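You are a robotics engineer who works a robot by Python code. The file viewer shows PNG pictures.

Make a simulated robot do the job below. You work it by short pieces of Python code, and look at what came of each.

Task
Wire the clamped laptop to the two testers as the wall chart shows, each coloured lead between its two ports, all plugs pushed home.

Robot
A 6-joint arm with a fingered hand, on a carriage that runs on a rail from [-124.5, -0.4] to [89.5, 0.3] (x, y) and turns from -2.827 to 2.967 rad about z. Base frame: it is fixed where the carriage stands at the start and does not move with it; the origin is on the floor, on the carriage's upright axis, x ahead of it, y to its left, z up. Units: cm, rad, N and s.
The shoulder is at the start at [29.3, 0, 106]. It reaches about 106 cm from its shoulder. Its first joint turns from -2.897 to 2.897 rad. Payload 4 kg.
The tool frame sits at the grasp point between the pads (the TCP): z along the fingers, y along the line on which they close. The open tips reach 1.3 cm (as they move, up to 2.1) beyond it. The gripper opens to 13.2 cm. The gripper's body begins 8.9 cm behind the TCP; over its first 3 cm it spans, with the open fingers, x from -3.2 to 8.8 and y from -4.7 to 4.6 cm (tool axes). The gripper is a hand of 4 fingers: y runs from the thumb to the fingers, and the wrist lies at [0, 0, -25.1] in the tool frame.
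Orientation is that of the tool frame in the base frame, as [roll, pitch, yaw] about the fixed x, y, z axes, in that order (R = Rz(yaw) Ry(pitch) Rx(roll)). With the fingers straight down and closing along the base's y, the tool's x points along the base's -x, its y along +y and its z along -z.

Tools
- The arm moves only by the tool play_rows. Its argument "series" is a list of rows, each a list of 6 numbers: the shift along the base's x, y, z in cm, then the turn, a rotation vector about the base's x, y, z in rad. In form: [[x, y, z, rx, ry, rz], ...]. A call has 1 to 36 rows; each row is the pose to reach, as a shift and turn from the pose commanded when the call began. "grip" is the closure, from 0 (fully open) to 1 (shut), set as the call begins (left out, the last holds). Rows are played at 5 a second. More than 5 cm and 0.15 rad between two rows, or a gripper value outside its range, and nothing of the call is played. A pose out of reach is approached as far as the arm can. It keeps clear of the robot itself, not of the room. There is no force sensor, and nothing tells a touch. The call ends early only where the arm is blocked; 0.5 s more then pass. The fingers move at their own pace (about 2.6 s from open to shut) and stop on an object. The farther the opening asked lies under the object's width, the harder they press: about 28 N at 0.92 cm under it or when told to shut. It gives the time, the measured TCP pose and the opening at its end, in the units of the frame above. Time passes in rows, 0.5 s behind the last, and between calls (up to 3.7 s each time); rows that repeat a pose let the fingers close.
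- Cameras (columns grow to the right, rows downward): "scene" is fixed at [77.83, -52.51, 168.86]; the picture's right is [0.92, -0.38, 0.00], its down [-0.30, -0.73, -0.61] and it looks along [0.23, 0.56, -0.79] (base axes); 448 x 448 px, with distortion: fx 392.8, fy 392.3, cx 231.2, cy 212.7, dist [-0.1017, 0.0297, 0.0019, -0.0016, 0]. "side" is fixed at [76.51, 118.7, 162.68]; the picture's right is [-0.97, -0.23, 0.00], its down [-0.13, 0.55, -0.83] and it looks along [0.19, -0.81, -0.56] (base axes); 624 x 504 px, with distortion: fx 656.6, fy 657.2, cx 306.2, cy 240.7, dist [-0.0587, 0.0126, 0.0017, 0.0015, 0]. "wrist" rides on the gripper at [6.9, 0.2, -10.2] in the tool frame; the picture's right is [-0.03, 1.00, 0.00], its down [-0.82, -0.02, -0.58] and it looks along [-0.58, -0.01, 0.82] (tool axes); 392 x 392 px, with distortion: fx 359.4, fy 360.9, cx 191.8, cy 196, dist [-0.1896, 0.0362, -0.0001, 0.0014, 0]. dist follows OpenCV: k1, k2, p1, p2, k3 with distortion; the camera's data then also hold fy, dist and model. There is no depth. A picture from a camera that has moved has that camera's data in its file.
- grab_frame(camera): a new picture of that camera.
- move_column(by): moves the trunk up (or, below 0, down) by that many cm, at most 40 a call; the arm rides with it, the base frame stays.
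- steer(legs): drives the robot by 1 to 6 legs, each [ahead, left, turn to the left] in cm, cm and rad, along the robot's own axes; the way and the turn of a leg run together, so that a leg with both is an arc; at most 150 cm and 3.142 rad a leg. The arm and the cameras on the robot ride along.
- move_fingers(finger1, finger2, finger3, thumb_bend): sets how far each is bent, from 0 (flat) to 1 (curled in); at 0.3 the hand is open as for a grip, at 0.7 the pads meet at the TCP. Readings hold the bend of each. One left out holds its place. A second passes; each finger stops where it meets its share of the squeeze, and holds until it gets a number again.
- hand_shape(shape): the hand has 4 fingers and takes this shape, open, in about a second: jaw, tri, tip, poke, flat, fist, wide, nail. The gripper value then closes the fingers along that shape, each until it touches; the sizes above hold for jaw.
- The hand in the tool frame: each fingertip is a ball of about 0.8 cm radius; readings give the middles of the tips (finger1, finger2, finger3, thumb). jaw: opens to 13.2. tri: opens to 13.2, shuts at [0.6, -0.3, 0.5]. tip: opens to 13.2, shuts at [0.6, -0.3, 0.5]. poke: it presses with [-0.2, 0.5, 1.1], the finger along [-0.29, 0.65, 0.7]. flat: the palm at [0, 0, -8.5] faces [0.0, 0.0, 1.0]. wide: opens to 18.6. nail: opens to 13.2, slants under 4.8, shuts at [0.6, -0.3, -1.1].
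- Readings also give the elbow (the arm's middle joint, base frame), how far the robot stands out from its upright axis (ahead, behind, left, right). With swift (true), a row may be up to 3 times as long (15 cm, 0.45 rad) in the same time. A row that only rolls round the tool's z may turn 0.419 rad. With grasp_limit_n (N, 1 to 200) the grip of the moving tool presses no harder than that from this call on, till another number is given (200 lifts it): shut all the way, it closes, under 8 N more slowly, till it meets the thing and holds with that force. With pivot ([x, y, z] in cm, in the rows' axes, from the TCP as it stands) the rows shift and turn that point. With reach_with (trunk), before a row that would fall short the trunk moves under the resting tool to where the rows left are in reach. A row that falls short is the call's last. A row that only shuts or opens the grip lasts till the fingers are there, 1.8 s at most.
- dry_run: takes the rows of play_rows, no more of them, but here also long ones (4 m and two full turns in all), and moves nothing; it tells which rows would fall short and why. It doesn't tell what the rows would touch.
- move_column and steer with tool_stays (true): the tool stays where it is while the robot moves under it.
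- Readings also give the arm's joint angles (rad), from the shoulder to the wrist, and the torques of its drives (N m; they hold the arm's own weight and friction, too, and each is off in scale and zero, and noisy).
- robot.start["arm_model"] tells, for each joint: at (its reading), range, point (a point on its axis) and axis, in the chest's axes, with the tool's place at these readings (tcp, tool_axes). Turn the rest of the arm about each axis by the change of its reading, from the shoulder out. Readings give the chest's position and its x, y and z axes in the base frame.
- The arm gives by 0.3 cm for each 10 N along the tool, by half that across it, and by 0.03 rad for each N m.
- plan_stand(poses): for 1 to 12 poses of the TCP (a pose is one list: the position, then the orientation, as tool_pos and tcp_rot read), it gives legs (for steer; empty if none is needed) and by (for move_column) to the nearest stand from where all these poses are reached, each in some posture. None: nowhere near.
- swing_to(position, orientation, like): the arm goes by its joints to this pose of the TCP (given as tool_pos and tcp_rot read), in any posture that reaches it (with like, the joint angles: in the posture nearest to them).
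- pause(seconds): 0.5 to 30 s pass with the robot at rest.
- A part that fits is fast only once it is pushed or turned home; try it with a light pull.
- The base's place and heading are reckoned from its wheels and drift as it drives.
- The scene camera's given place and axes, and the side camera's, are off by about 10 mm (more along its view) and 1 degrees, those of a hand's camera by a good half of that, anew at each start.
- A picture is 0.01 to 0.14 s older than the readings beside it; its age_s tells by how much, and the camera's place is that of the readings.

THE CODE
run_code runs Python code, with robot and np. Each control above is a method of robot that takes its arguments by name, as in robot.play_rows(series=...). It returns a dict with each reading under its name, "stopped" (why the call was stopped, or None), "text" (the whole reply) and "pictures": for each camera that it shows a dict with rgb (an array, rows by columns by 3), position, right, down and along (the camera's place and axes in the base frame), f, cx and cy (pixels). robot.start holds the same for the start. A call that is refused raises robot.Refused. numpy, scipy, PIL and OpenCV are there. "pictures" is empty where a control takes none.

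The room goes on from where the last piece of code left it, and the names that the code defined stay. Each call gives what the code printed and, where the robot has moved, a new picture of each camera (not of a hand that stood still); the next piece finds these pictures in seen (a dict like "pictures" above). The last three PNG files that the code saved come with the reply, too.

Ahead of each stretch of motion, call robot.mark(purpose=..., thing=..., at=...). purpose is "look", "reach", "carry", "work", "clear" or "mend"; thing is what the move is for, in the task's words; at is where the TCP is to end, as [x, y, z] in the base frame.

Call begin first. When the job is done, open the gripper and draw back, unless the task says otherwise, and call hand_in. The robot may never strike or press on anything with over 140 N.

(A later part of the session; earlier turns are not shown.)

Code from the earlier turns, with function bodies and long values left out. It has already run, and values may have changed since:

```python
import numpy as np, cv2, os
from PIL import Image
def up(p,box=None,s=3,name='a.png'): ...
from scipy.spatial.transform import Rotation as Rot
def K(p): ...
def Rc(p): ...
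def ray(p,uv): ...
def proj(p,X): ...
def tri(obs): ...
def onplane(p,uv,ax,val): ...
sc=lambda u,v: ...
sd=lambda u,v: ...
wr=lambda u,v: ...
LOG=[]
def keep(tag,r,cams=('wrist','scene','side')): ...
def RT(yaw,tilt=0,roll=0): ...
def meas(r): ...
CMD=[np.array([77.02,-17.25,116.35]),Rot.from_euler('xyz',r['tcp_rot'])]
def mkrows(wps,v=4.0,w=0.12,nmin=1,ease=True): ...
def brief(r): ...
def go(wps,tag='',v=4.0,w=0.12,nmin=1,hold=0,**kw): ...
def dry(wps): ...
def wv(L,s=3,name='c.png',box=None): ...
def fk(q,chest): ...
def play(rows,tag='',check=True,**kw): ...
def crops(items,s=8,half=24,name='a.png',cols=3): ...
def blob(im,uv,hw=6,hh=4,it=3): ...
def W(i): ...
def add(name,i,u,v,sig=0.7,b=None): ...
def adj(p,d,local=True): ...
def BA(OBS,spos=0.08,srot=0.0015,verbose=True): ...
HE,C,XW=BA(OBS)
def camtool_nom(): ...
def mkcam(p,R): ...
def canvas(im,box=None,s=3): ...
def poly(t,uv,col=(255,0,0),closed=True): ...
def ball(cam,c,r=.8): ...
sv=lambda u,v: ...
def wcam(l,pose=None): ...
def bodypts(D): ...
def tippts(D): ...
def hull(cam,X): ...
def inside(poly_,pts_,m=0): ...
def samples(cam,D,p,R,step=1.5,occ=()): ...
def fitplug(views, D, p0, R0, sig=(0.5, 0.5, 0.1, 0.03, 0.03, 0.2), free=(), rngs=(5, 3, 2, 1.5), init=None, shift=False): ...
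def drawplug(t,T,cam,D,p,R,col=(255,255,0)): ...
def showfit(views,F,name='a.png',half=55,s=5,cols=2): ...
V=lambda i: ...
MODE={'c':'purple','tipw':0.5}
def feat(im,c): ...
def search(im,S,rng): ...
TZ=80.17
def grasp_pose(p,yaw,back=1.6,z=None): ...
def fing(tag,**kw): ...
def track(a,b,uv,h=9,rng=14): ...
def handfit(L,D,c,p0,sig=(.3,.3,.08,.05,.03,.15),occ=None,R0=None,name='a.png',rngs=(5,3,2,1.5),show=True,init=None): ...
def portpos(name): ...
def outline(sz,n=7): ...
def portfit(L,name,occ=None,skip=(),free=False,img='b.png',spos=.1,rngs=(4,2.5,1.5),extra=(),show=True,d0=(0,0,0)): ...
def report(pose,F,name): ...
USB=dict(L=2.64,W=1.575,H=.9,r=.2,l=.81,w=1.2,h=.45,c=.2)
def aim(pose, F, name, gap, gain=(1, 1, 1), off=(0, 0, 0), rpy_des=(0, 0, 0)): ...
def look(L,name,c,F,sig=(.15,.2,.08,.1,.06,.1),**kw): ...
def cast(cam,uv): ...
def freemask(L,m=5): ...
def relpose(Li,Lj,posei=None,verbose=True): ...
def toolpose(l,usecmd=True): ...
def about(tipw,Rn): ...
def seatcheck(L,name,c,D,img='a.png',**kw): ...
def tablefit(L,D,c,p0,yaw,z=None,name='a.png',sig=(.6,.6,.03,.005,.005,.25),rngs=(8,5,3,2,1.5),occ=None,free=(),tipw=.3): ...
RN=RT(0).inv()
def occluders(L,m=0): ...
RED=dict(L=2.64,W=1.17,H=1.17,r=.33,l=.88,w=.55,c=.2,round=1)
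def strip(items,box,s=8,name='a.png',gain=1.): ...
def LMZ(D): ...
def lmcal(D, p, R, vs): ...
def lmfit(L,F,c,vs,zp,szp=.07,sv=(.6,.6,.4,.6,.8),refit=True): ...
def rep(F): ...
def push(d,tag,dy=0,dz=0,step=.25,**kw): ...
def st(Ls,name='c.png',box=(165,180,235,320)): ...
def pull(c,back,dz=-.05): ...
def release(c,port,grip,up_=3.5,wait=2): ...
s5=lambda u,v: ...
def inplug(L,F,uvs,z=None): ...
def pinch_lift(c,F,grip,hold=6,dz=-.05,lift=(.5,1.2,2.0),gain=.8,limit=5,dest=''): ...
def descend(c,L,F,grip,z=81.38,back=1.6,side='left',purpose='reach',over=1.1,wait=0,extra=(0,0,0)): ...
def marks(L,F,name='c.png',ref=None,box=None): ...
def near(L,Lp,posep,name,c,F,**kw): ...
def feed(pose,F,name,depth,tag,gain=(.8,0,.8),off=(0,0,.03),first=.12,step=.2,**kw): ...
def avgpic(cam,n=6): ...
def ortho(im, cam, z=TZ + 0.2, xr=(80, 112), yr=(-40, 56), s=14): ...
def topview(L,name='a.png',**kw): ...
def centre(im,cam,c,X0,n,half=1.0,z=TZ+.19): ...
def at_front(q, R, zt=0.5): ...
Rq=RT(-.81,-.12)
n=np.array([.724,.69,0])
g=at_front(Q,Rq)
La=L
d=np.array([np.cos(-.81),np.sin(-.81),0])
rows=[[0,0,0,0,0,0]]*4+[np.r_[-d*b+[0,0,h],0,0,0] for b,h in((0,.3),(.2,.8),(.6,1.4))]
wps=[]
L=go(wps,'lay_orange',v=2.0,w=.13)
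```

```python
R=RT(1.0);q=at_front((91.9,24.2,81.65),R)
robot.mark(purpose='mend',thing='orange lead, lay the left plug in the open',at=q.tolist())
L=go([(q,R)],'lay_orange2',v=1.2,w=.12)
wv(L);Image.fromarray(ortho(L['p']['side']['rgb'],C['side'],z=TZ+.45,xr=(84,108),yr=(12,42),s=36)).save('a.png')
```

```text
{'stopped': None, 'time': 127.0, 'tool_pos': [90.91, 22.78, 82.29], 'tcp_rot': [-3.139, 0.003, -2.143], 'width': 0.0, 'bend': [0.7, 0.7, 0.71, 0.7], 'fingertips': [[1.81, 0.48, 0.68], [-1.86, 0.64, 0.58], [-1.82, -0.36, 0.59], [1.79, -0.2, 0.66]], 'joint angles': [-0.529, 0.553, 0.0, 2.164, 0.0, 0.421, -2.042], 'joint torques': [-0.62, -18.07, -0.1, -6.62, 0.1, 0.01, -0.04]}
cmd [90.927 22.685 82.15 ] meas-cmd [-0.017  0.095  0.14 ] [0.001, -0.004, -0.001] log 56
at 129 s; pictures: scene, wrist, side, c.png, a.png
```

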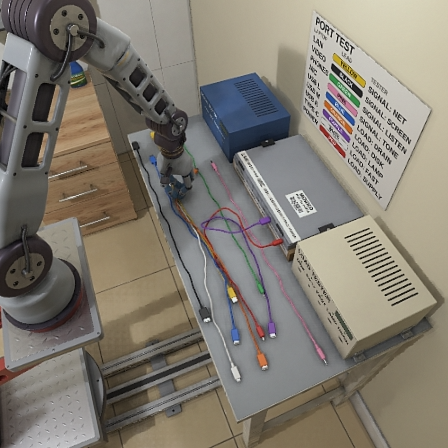

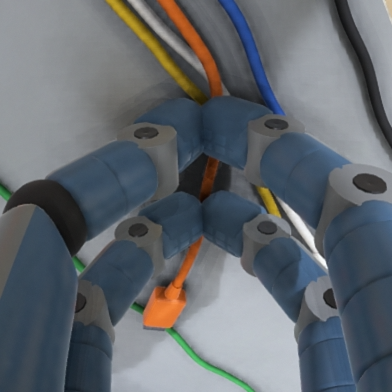

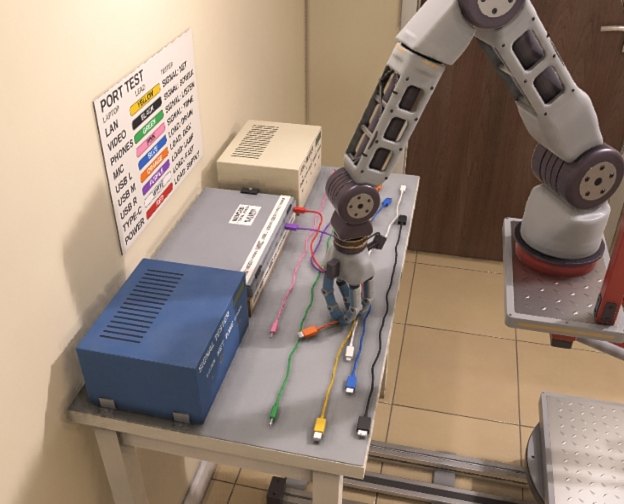

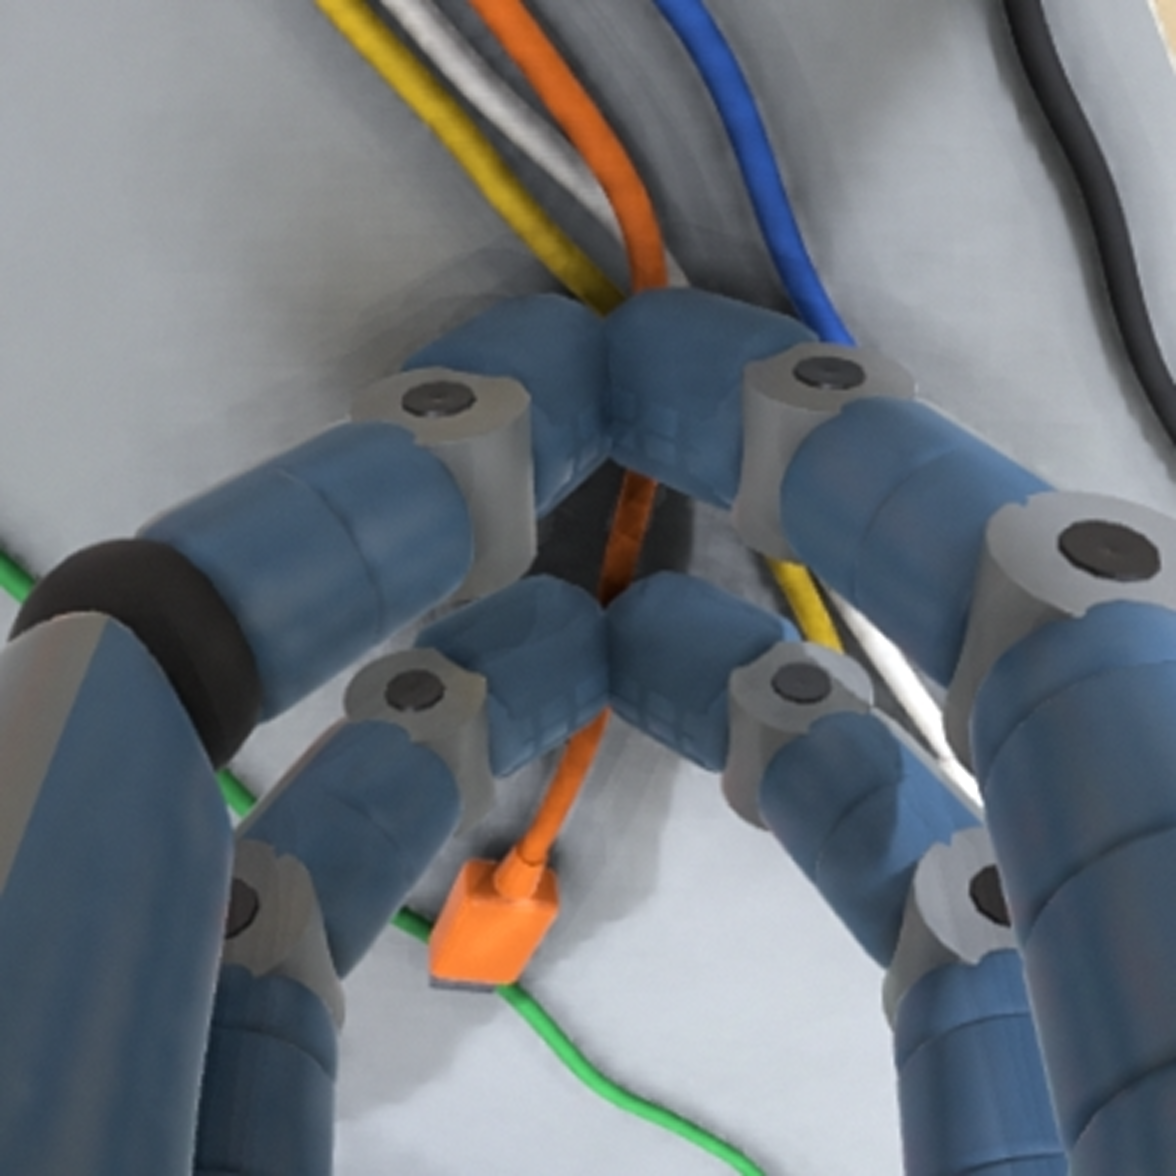

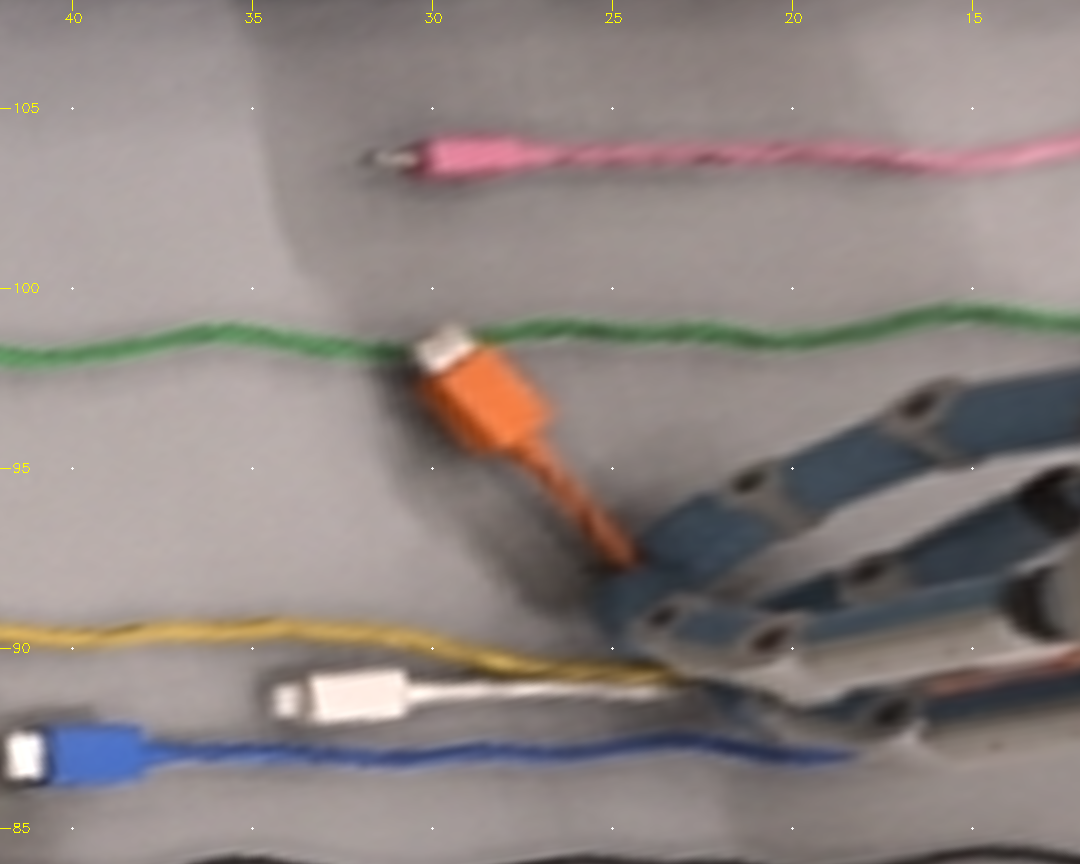

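```python
Fo=tablefit(L,USB,'orange',[97.9,29.3],.68,z=TZ+.75,sig=(.8,.8,.3,.2,.2,.25),rngs=(12,8,5,3,2))
g,R=grasp_pose(Fo['p'],Fo['yaw'],back=1.5,z=81.38)
robot.mark(purpose='mend',thing='orange lead, left plug',at=g.tolist())
rows=mkrows([(CMD[0]+[.2,.2,1.0],CMD[1]),(g+[-.3,-.3,2.2],R)],v=1.4)
L=play(np.vstack([[0]*6,[0]*6,rows]),'hover_orange',grip=.82,grasp_limit_n=200)
Fo=tablefit(L,USB,'orange',Fo['p'],Fo['yaw'],z=TZ+.75,sig=(.8,.8,.3,.2,.2,.25),rngs=(12,8,5,3,2),name='b.png');wv(L)
```

```text
{'L': 2.64, 'W': 1.575, 'H': 0.9, 'r': 0.2, 'l': 0.81, 'w': 1.2, 'h': 0.45, 'c': 0.2} p [97.96  29.468 80.903] rpy [-0.122  0.094  0.648] sd [0.219 0.04  0.147 0.028 0.017 0.016] rms 0.16
{'stopped': None, 'time': 133.0, 'tool_pos': [95.02, 27.37, 83.68], 'tcp_rot': [-3.14, 0.0, -2.493], 'width': 2.39, 'bend': [0.63, 0.63, 0.63, 0.63], 'fingertips': [[1.78, 2.0, 0.57], [-1.78, 2.0, 0.52], [-1.8, -2.0, 0.51], [1.83, -1.98, 0.51]], 'joint angles': [-0.565, 0.606, 0.0, 1.981, -0.003, 0.555, -1.651], 'joint torques': [-0.47, -20.18, -0.28, -7.91, 0.02, -0.06, 0.02]}
cmd [95.028 27.177 83.58 ] meas-cmd [-0.008  0.193  0.1  ] [-0.001, -0.001, 0.001] log 57
{'L': 2.64, 'W': 1.575, 'H': 0.9, 'r': 0.2, 'l': 0.81, 'w': 1.2, 'h': 0.45, 'c': 0.2} p [97.766 29.376 80.908] rpy [-0.183 -0.004  0.699] sd [0.059 0.01  0.066 0.028 0.025 0.007] rms 0.24
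at 133 s; pictures: scene, wrist, side, a.png, b.png, c.png
```

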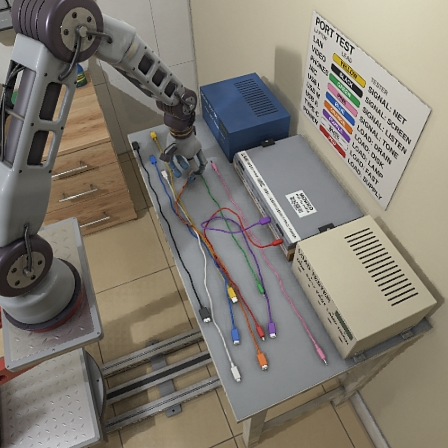

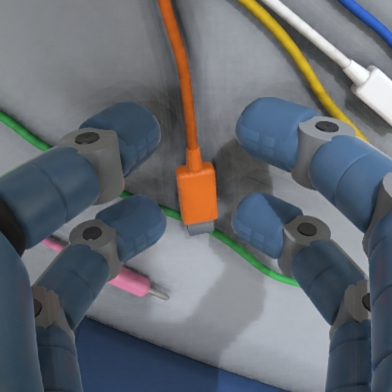

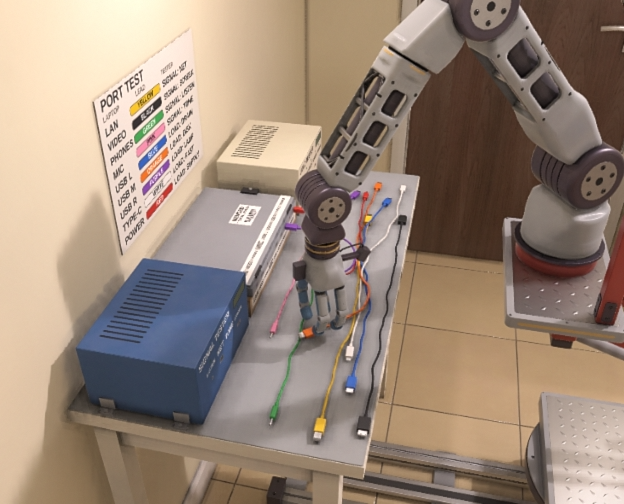

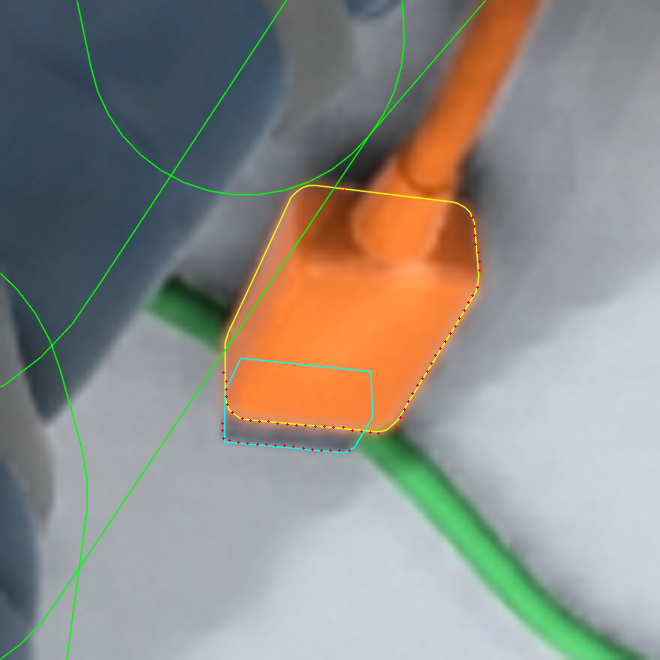

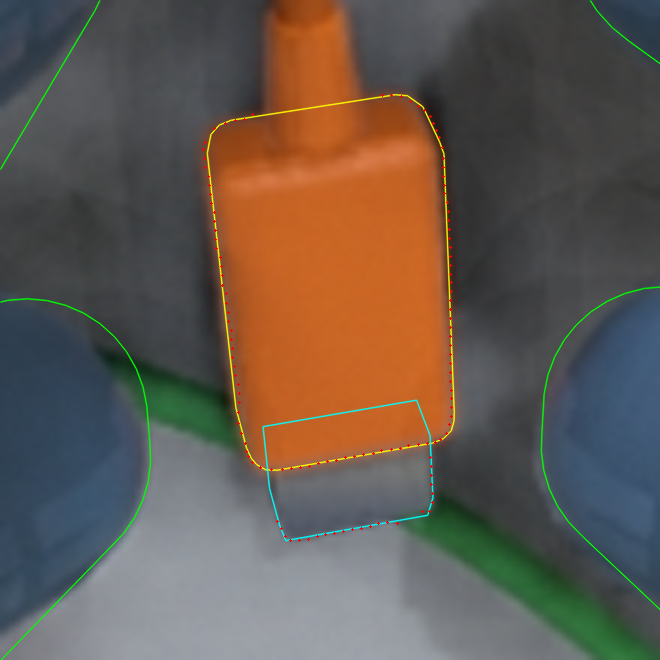

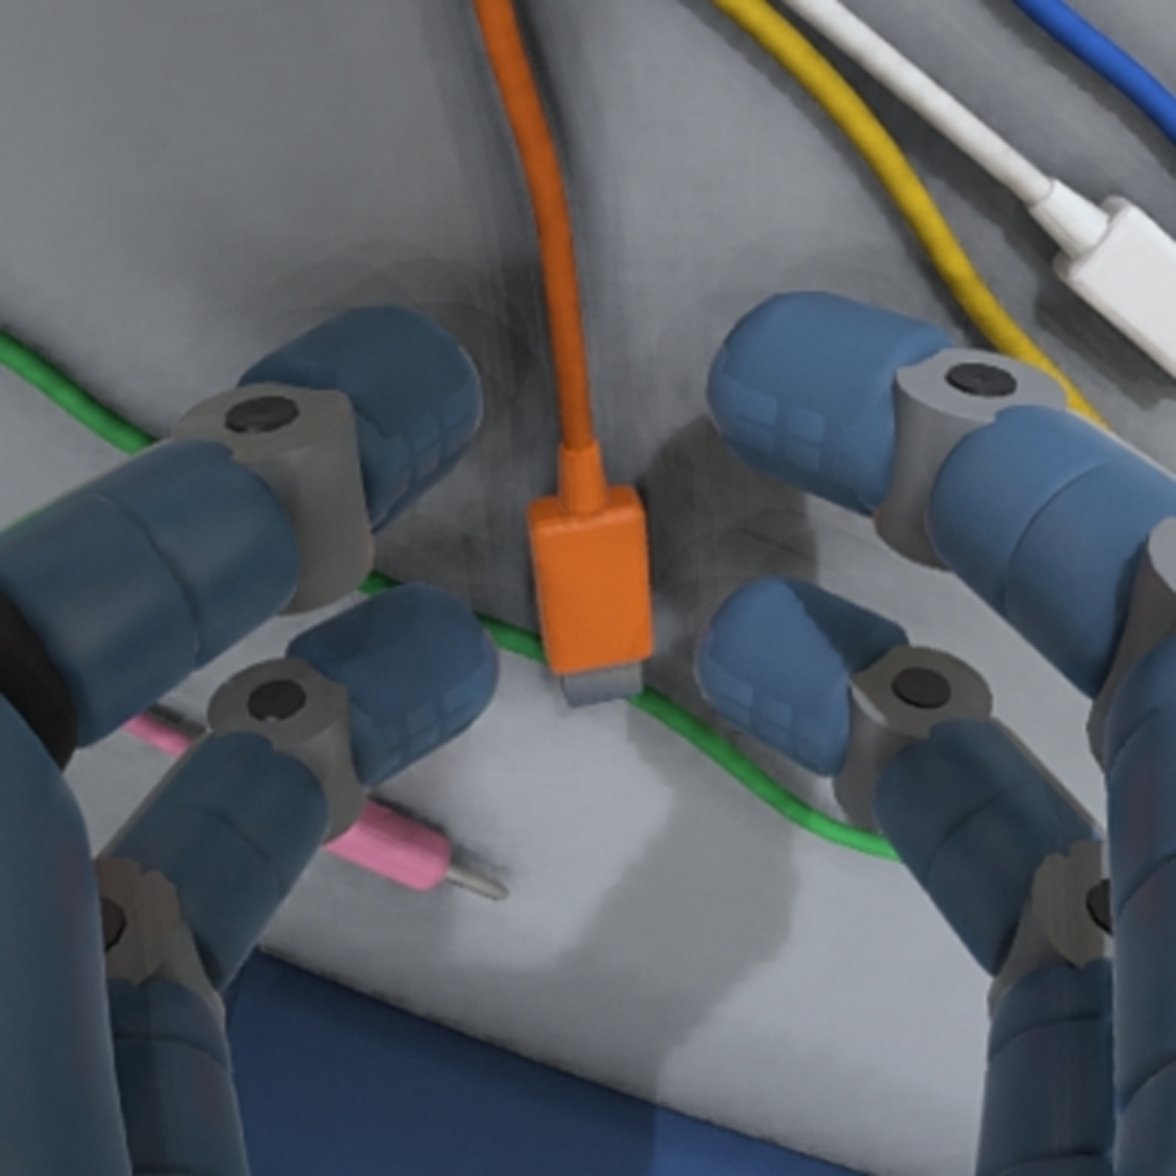

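```python
for i in (33,34,35,36,38,39):
    l=LOG[i];p,R=toolpose(l);ft=np.array(l['r']['fingertips']);m=p+R.apply((ft[1]+ft[2])/2);print(i,l['tag'],'tips mid',m,'hand rpy',(R*RN.inv()).as_euler('xyz'),'cmd',l['cmd'][0])
MODE['tipw']=.3
for i in (35,36):
    F_=handfit(LOG[i],RED,'red',[-3.3,0,-.85],sig=(.3,.3,.3,.1,.15,.1),occ=occluders(LOG[i]),show=False);ax=F_['R'].apply([1,0,0]);print('axis z at pinch',F_['p'][2]+ax[2]*(-1.8-F_['p'][0])/ax[0])
for i in (14,44,47,48):
    F_=handfit(LOG[i],USB,'purple' if i==14 else 'orange',[-3.3,0,.9],sig=(.3,.3,.3,.1,.15,.1),occ=occluders(LOG[i]),show=False);ax=F_['R'].apply([1,0,0]);print(i,'axis z at pinch',F_['p'][2]+ax[2]*(-1.8-F_['p'][0])/ax[0])
up(LOG[41]['p']['side'],(270,170,340,260),10,'a.png');up(LOG[33]['p']['side'],(285,280,355,360),10,'b.png')
```

```text
33 down_red tips mid [95.106 38.344 81.081] hand rpy [0.007 0.001 1.599] cmd [95.223 36.472 79.95 ]
34 pinch_red tips mid [95.041 38.273 80.859] hand rpy [ 0.005 -0.     1.599] cmd [95.223 36.472 79.78 ]
35 lift_red tips mid [94.823 37.461 84.648] hand rpy [ 0.005 -0.001  1.6  ] cmd [95.023 35.672 83.48 ]
36 pre_red tips mid [104.995  -6.126  85.568] hand rpy [ 0.002 -0.004  0.006] cmd [103.35  -6.05  84.45]
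38 in_red tips mid [106.721  -5.997  85.287] hand rpy [-0.001  0.078 -0.013] cmd [105.182  -6.053  84.483]
39 home_red tips mid [107.343  -6.054  85.364] hand rpy [ 0.     0.083 -0.013] cmd [106.282  -6.053  84.563]
in hand p [-3.486  0.025 -0.819] rpy(level hand) [ 0.026 -0.114  0.011] sd [0.083 0.013 0.055 0.035 0.053 0.009] rms 0.16
axis z at pinch -0.6261517740543152
in hand p [-3.437 -0.001 -1.017] rpy(level hand) [-0.009 -0.187  0.003] sd [0.069 0.012 0.045 0.037 0.057 0.011] rms 0.20
axis z at pinch -0.7069115201127576
in hand p [-3.453  0.001  0.88 ] rpy(level hand) [ 0.044 -0.053 -0.013] sd [0.098 0.021 0.092 0.036 0.042 0.011] rms 0.11
14 axis z at pinch 0.9682842802555479
in hand p [-3.515  0.013  0.965] rpy(level hand) [-0.048 -0.037  0.011] sd [0.065 0.011 0.061 0.023 0.026 0.007] rms 0.17
44 axis z at pinch 1.0291483892284636
in hand p [-3.476 -0.033  1.021] rpy(level hand) [ 0.02  -0.04  -0.033] sd [0.06  0.013 0.057 0.022 0.024 0.007] rms 0.17
47 axis z at pinch 1.0888835002357027
in hand p [-3.516 -0.073  0.88 ] rpy(level hand) [ 0.059 -0.083 -0.043] sd [0.06  0.011 0.054 0.024 0.029 0.006] rms 0.20
48 axis z at pinch 1.0231369091659328
at 133 s; pictures: a.png, b.png
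```

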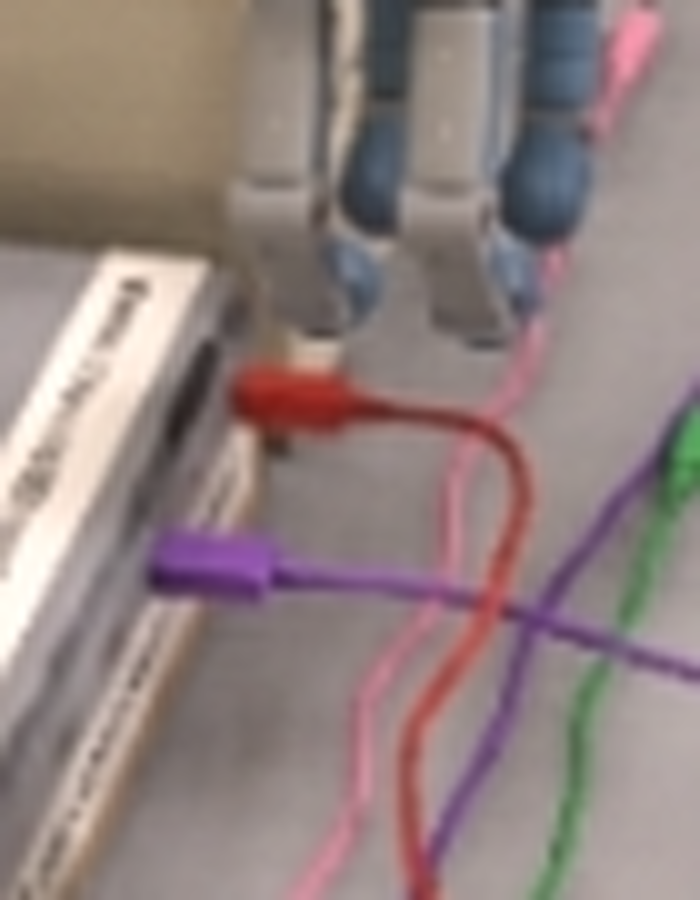

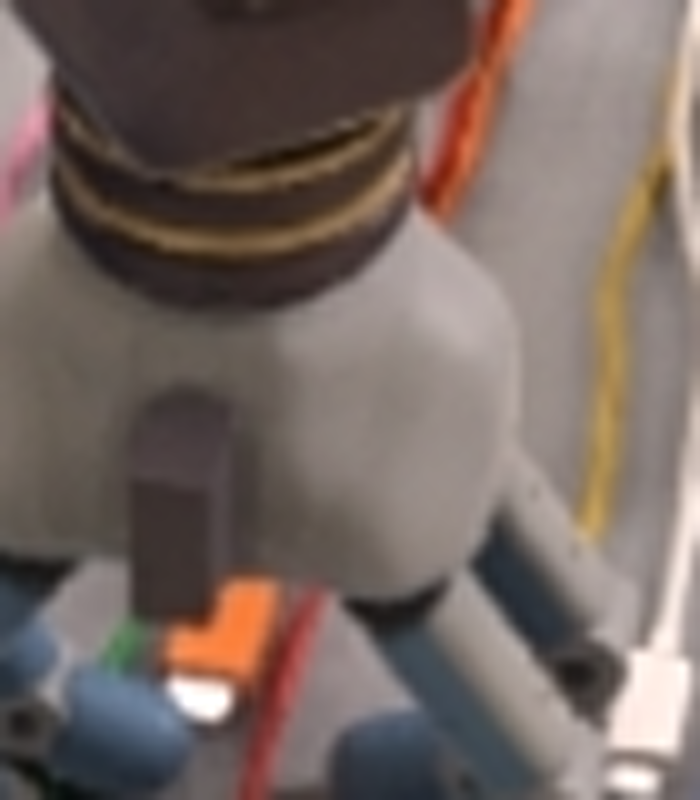

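```python
def shape(s):
    r=robot.hand_shape(shape=s);brief(r);return r
def nail_pose(F,back=1.6,h=.72,roll=0,tilt=0):
    d=np.array([np.cos(F['yaw']),np.sin(F['yaw']),0]);R=RT(F['yaw'],tilt,roll);q=F['p']-d*back;q[2]=TZ+h
    return at_front(q,R,-1.08),R
g,R=nail_pose(Fo,back=1.7,h=.72+.25,roll=-.13)
robot.mark(purpose='reach',thing='orange lead, left plug',at=g.tolist())
shape('nail')
L=go([(g+[0,0,2.3],R)],'hover_orange2',nmin=10,grip=.81,grasp_limit_n=200)
Fo=tablefit(L,USB,'orange',Fo['p'],Fo['yaw'],z=TZ+.7,sig=(.8,.8,.3,.2,.2,.25),rngs=(8,5,3,2),name='b.png');wv(L)
```

```text
{'stopped': None, 'time': 133.9, 'tool_pos': [95.05, 27.34, 83.68], 'tcp_rot': [-3.14, 0.0, -2.491], 'width': 12.43, 'bend': [0.31, 0.31, 0.31, 0.33], 'fingertips': [[1.79, 7.34, 0.6], [-1.8, 7.25, 0.63], [-1.76, -7.32, 0.43], [1.82, -7.31, 0.5]], 'joint angles': [-0.565, 0.606, 0.0, 1.981, -0.003, 0.555, -1.653], 'joint torques': [-0.22, -20.2, -0.33, -8.11, 0.03, -0.06, 0.01]}
{'stopped': None, 'time': 136.4, 'tool_pos': [95.07, 26.98, 82.31], 'tcp_rot': [-3.02, 0.004, -2.443], 'width': 2.65, 'bend': [0.69, 0.69, 0.69, 0.51], 'fingertips': [[1.81, 1.99, -1.1], [-1.7, 1.93, -1.07], [-1.75, -1.95, -1.24], [1.82, -2.15, -1.1]], 'joint angles': [-0.621, 0.627, 0.0, 1.995, -0.248, 0.518, -1.433], 'joint torques': [-0.35, -20.27, -0.02, -8.35, 0.06, -0.06, -0.01]}
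cmd [95.178 27.016 82.369] meas-cmd [-0.108 -0.036 -0.059] [0.009, 0.002, -0.001] log 58
{'L': 2.64, 'W': 1.575, 'H': 0.9, 'r': 0.2, 'l': 0.81, 'w': 1.2, 'h': 0.45, 'c': 0.2} p [97.755 29.368 80.912] rpy [-0.197  0.01   0.708] sd [0.056 0.01  0.058 0.022 0.017 0.007] rms 0.25
at 136 s; pictures: scene, wrist, side, b.png, c.png
```

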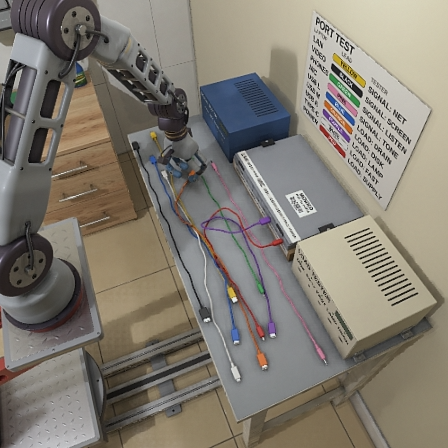

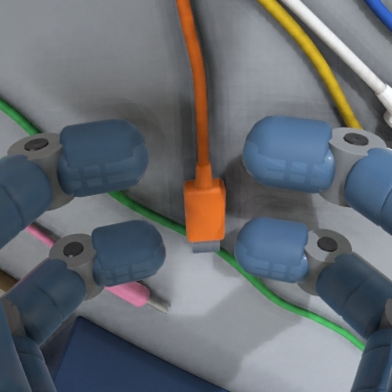

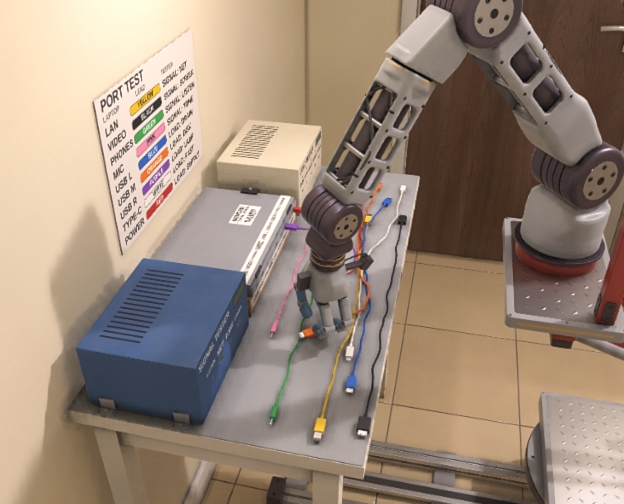

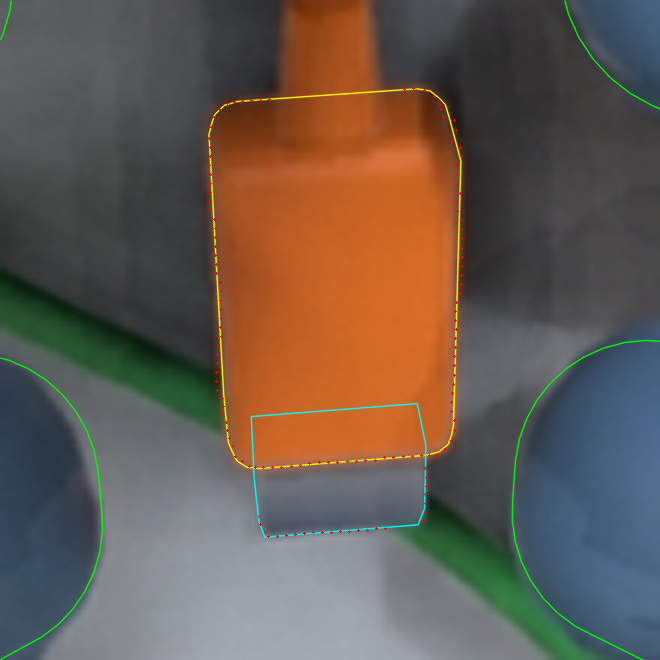

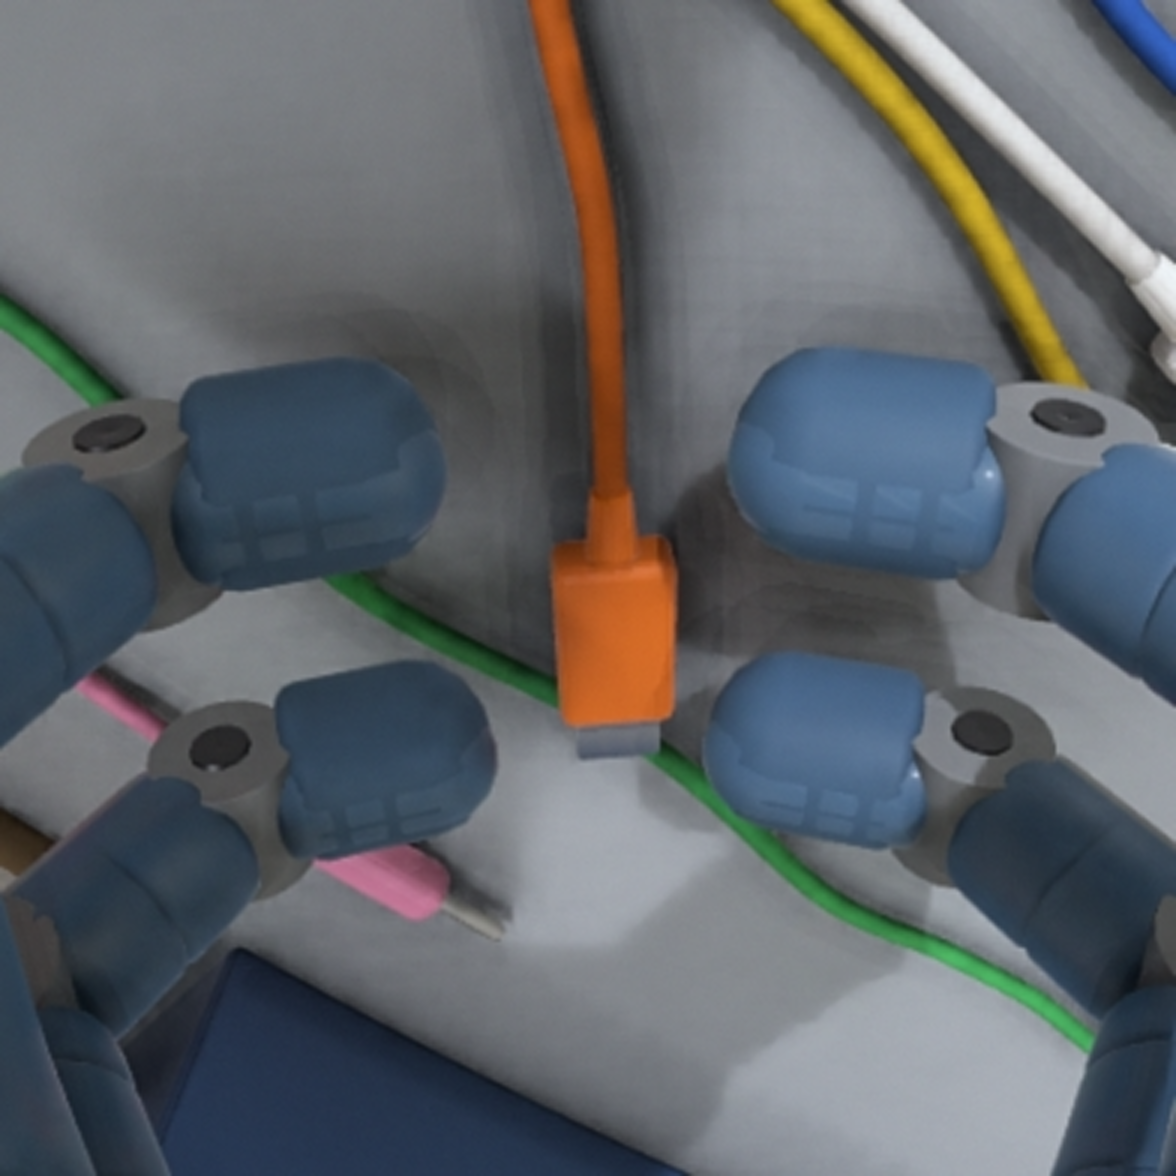

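```python
g,R=nail_pose(Fo,back=1.7,h=1.02,roll=-.15);e=CMD[0]-toolpose(L)[0];e[2]=0;g=g+.5*e
L=go([(g+[0,0,1.0],R),(g+[0,0,-.05],R)],'down_orange',v=.9);La=L
robot.mark(purpose='carry',thing='orange lead, left plug to USB M',at=[103.4,4.75,84.5])
rows=[[0,0,-.03,0,0,0],[0,0,-.08,0,0,0]]+[[0,0,-.1,0,0,0]]*4+[[0,0,h,0,0,0] for h in(.5,1.3,2.1)]
L=play(rows,'lift_orange',grip=.962,grasp_limit_n=5)
def two(Ls,name='b.png',box=(60,60,330,330),s=2.6): Image.fromarray(np.hstack([canvas(l['p']['wrist']['rgb'],box,s)[0] for l in Ls])).save(name)
two([La,L])
def axz(F): ax=F['R'].apply([1,0,0]);return F['p'][2]+ax[2]*(-1.8-F['p'][0])/ax[0]
F=handfit(L,USB,'orange',[-3.5,0,-.7],sig=(.3,.3,.2,.15,.1,.1),occ=occluders(L));print(axz(F))
```

```text
{'stopped': None, 'time': 137.8, 'tool_pos': [95.2, 26.99, 80.1], 'tcp_rot': [-2.991, -0.002, -2.435], 'width': 2.46, 'bend': [0.68, 0.68, 0.68, 0.52], 'fingertips': [[1.81, 1.99, -1.1], [-1.84, 2.02, -1.11], [-1.8, -2.02, -1.09], [1.89, -2.07, -1.07]], 'joint angles': [-0.634, 0.675, 0.0, 1.991, -0.325, 0.487, -1.356], 'joint torques': [-0.13, -20.53, -0.23, -7.39, -0.06, -0.09, 0.07]}
cmd [95.235 26.947 80.072] meas-cmd [-0.035  0.043  0.028] [-0.002, 0.001, -0.002] log 59
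{'stopped': None, 'time': 141.7, 'tool_pos': [95.22, 26.88, 82.21], 'tcp_rot': [-2.991, -0.002, -2.435], 'width': 0.56, 'bend': [0.73, 0.72, 0.72, 0.59], 'fingertips': [[1.81, 1.05, -1.09], [-1.83, 1.39, -0.96], [-1.86, -1.34, -0.91], [1.74, -1.06, -1.0]], 'joint angles': [-0.632, 0.634, 0.0, 1.995, -0.302, 0.524, -1.384], 'joint torques': [0.01, -20.32, -0.12, -8.54, 0.0, 0.05, -0.04]}
cmd [95.235 26.947 82.172] meas-cmd [-0.015 -0.067  0.038] [-0.002, 0.001, -0.002] log 60
in hand p [-3.49   0.012 -0.592] rpy(level hand) [-0.057  0.009  0.005] sd [0.055 0.012 0.049 0.019 0.013 0.006] rms 0.20
-0.6073377392252509
at 142 s; pictures: scene, wrist, side, b.png, a.png
```

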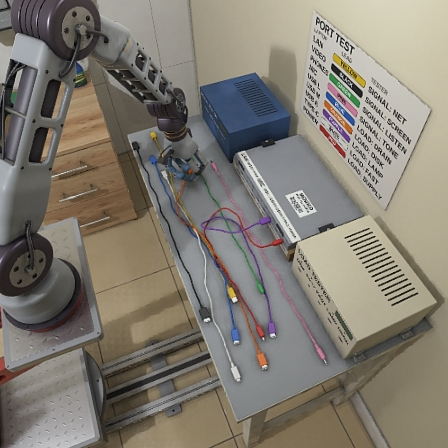

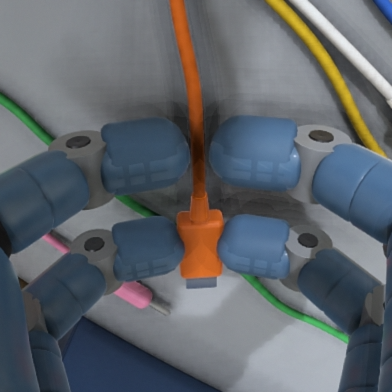

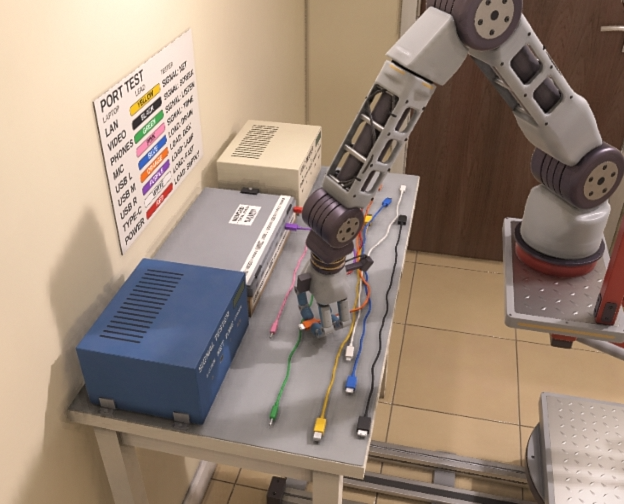

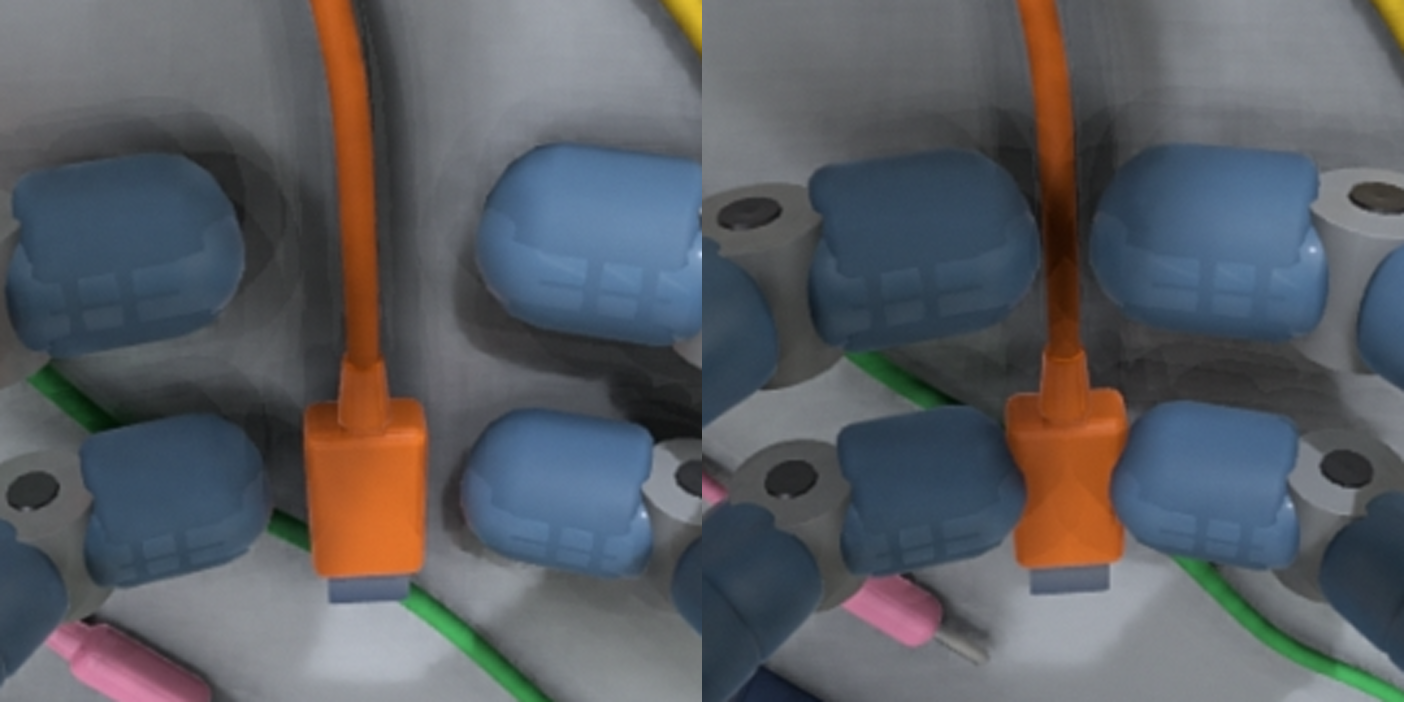

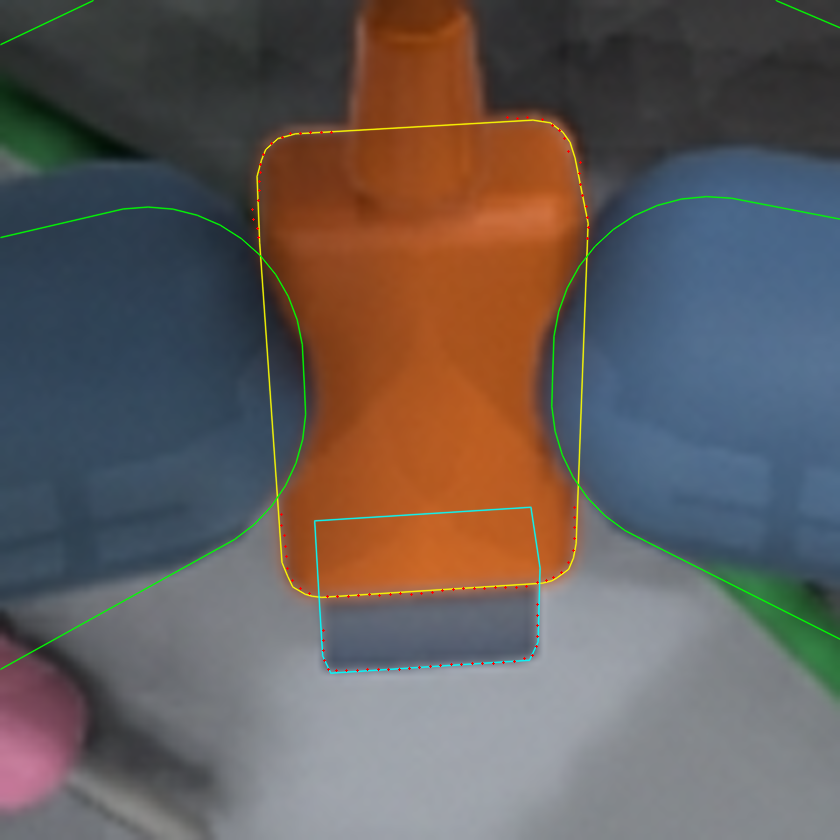

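```python
L=go([(CMD[0]+[.6,-1.6,1.6],RT(.45))],'firm_orange',nmin=4,grip=.962,grasp_limit_n=200)
F=handfit(L,USB,'orange',F['p'],sig=(.3,.3,.2,.15,.1,.1),occ=occluders(L));print(axz(F))
```

```text
{'stopped': None, 'time': 143.2, 'tool_pos': [95.86, 25.35, 83.75], 'tcp_rot': [3.137, 0.0, -2.689], 'width': 0.6, 'bend': [0.73, 0.72, 0.72, 0.59], 'fingertips': [[1.87, 0.95, -1.12], [-1.83, 1.26, -0.94], [-1.8, -1.27, -1.08], [1.74, -1.06, -1.0]], 'joint angles': [-0.524, 0.6, 0.0, 1.988, 0.009, 0.555, -1.506], 'joint torques': [-0.28, -19.65, -0.25, -9.23, -0.03, 0.02, 0.05]}
cmd [95.835 25.347 83.772] meas-cmd [ 0.025  0.003 -0.022] [0.004, 0.002, 0.003] log 61
in hand p [-3.525  0.002 -0.617] rpy(level hand) [-0.037  0.006 -0.004] sd [0.059 0.015 0.052 0.021 0.013 0.008] rms 0.19
-0.6270065680499067
at 143 s; pictures: scene, wrist, side, a.png
```

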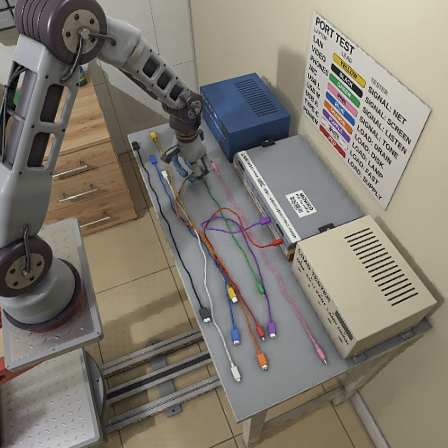

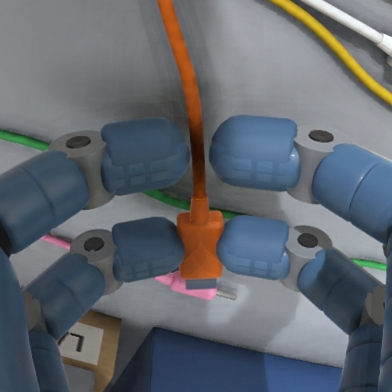

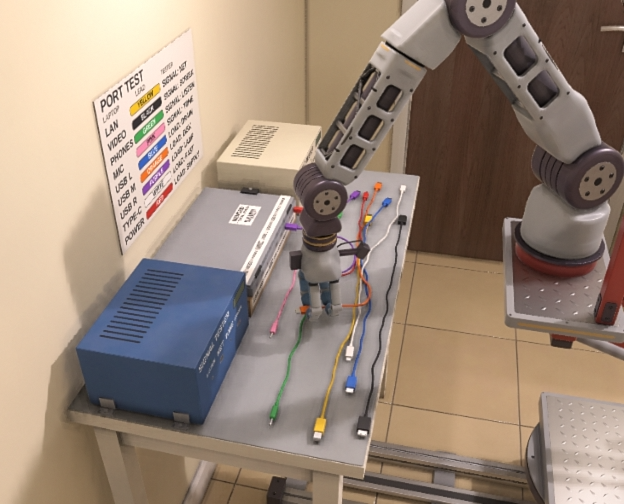

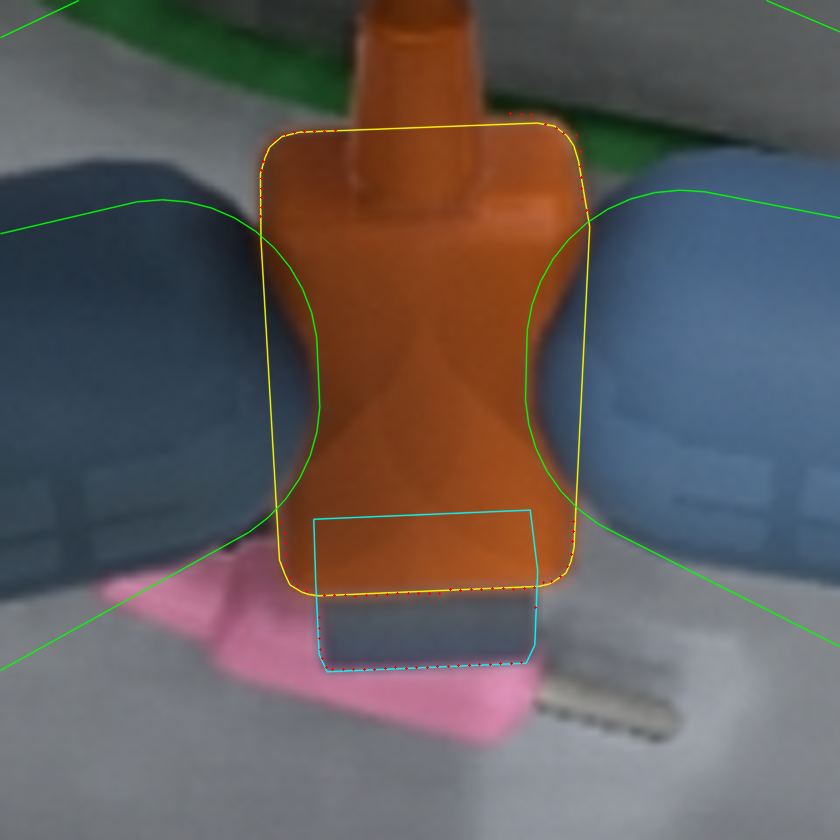

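```python
def prepose(F,name,gap=1.0,gain=1.):
    c0=portpos(name)[0];e=F['rpy'];R=Rot.from_euler('xyz',[-e[0]*gain*.7,0,-e[2]*gain])*RT(0);tip=F['p']+F['R'].apply([F['D']['l'],0,0])
    return c0+[-gap,0,.03]-R.apply(tip),R
g,R=prepose(F,'USBM',1.1)
robot.mark(purpose='carry',thing='orange lead, left plug to USB M',at=g.tolist())
L=go([([98.5,17,87.2],RT(.2)),([102,8,87.6],RT(.03)),(g+[-.3,.2,1.4],R),(g,R)],'pre_orange',v=3.0)
MODE['tipw']=.3
pose,F=look(L,'USBM','orange',F,skip=('USBR','POWER'));print(axz(F));wv(L)
```

```text
{'stopped': None, 'time': 145.9, 'tool_pos': [103.2, 4.89, 84.58], 'tcp_rot': [3.115, 0.003, -3.134], 'width': 0.6, 'bend': [0.73, 0.72, 0.72, 0.59], 'fingertips': [[1.87, 0.95, -1.12], [-1.83, 1.26, -0.94], [-1.8, -1.27, -1.08], [1.74, -1.06, -1.0]], 'joint angles': [-0.08, 0.593, 0.0, 1.963, 0.047, 0.581, -1.536], 'joint torques': [-0.7, -20.06, 0.05, -7.95, 0.01, -0.07, 0.07]}
cmd [103.295   4.75   84.658] meas-cmd [-0.095  0.14  -0.078] [0.001, -0.003, 0.004] log 62
in hand p [-3.562  0.007 -0.631] rpy(level hand) [-0.034 -0.021  0.002] sd [0.052 0.011 0.04  0.021 0.018 0.006] rms 0.13
port fit: tool [103.191   4.879  84.545] shift [-0.009 -0.004 -0.04 ] sd [0.049 0.014 0.039] rot [ 0.  0. -0.] dsize [-0.002 -0.003] n 34 rms 0.12
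tip - port [-1.168  0.148 -0.034] plug rpy [-0.007 -0.024  0.007] body front - face -1.98
-0.5944241275029963
at 146 s; pictures: scene, wrist, side, a.png, b.png, c.png
```

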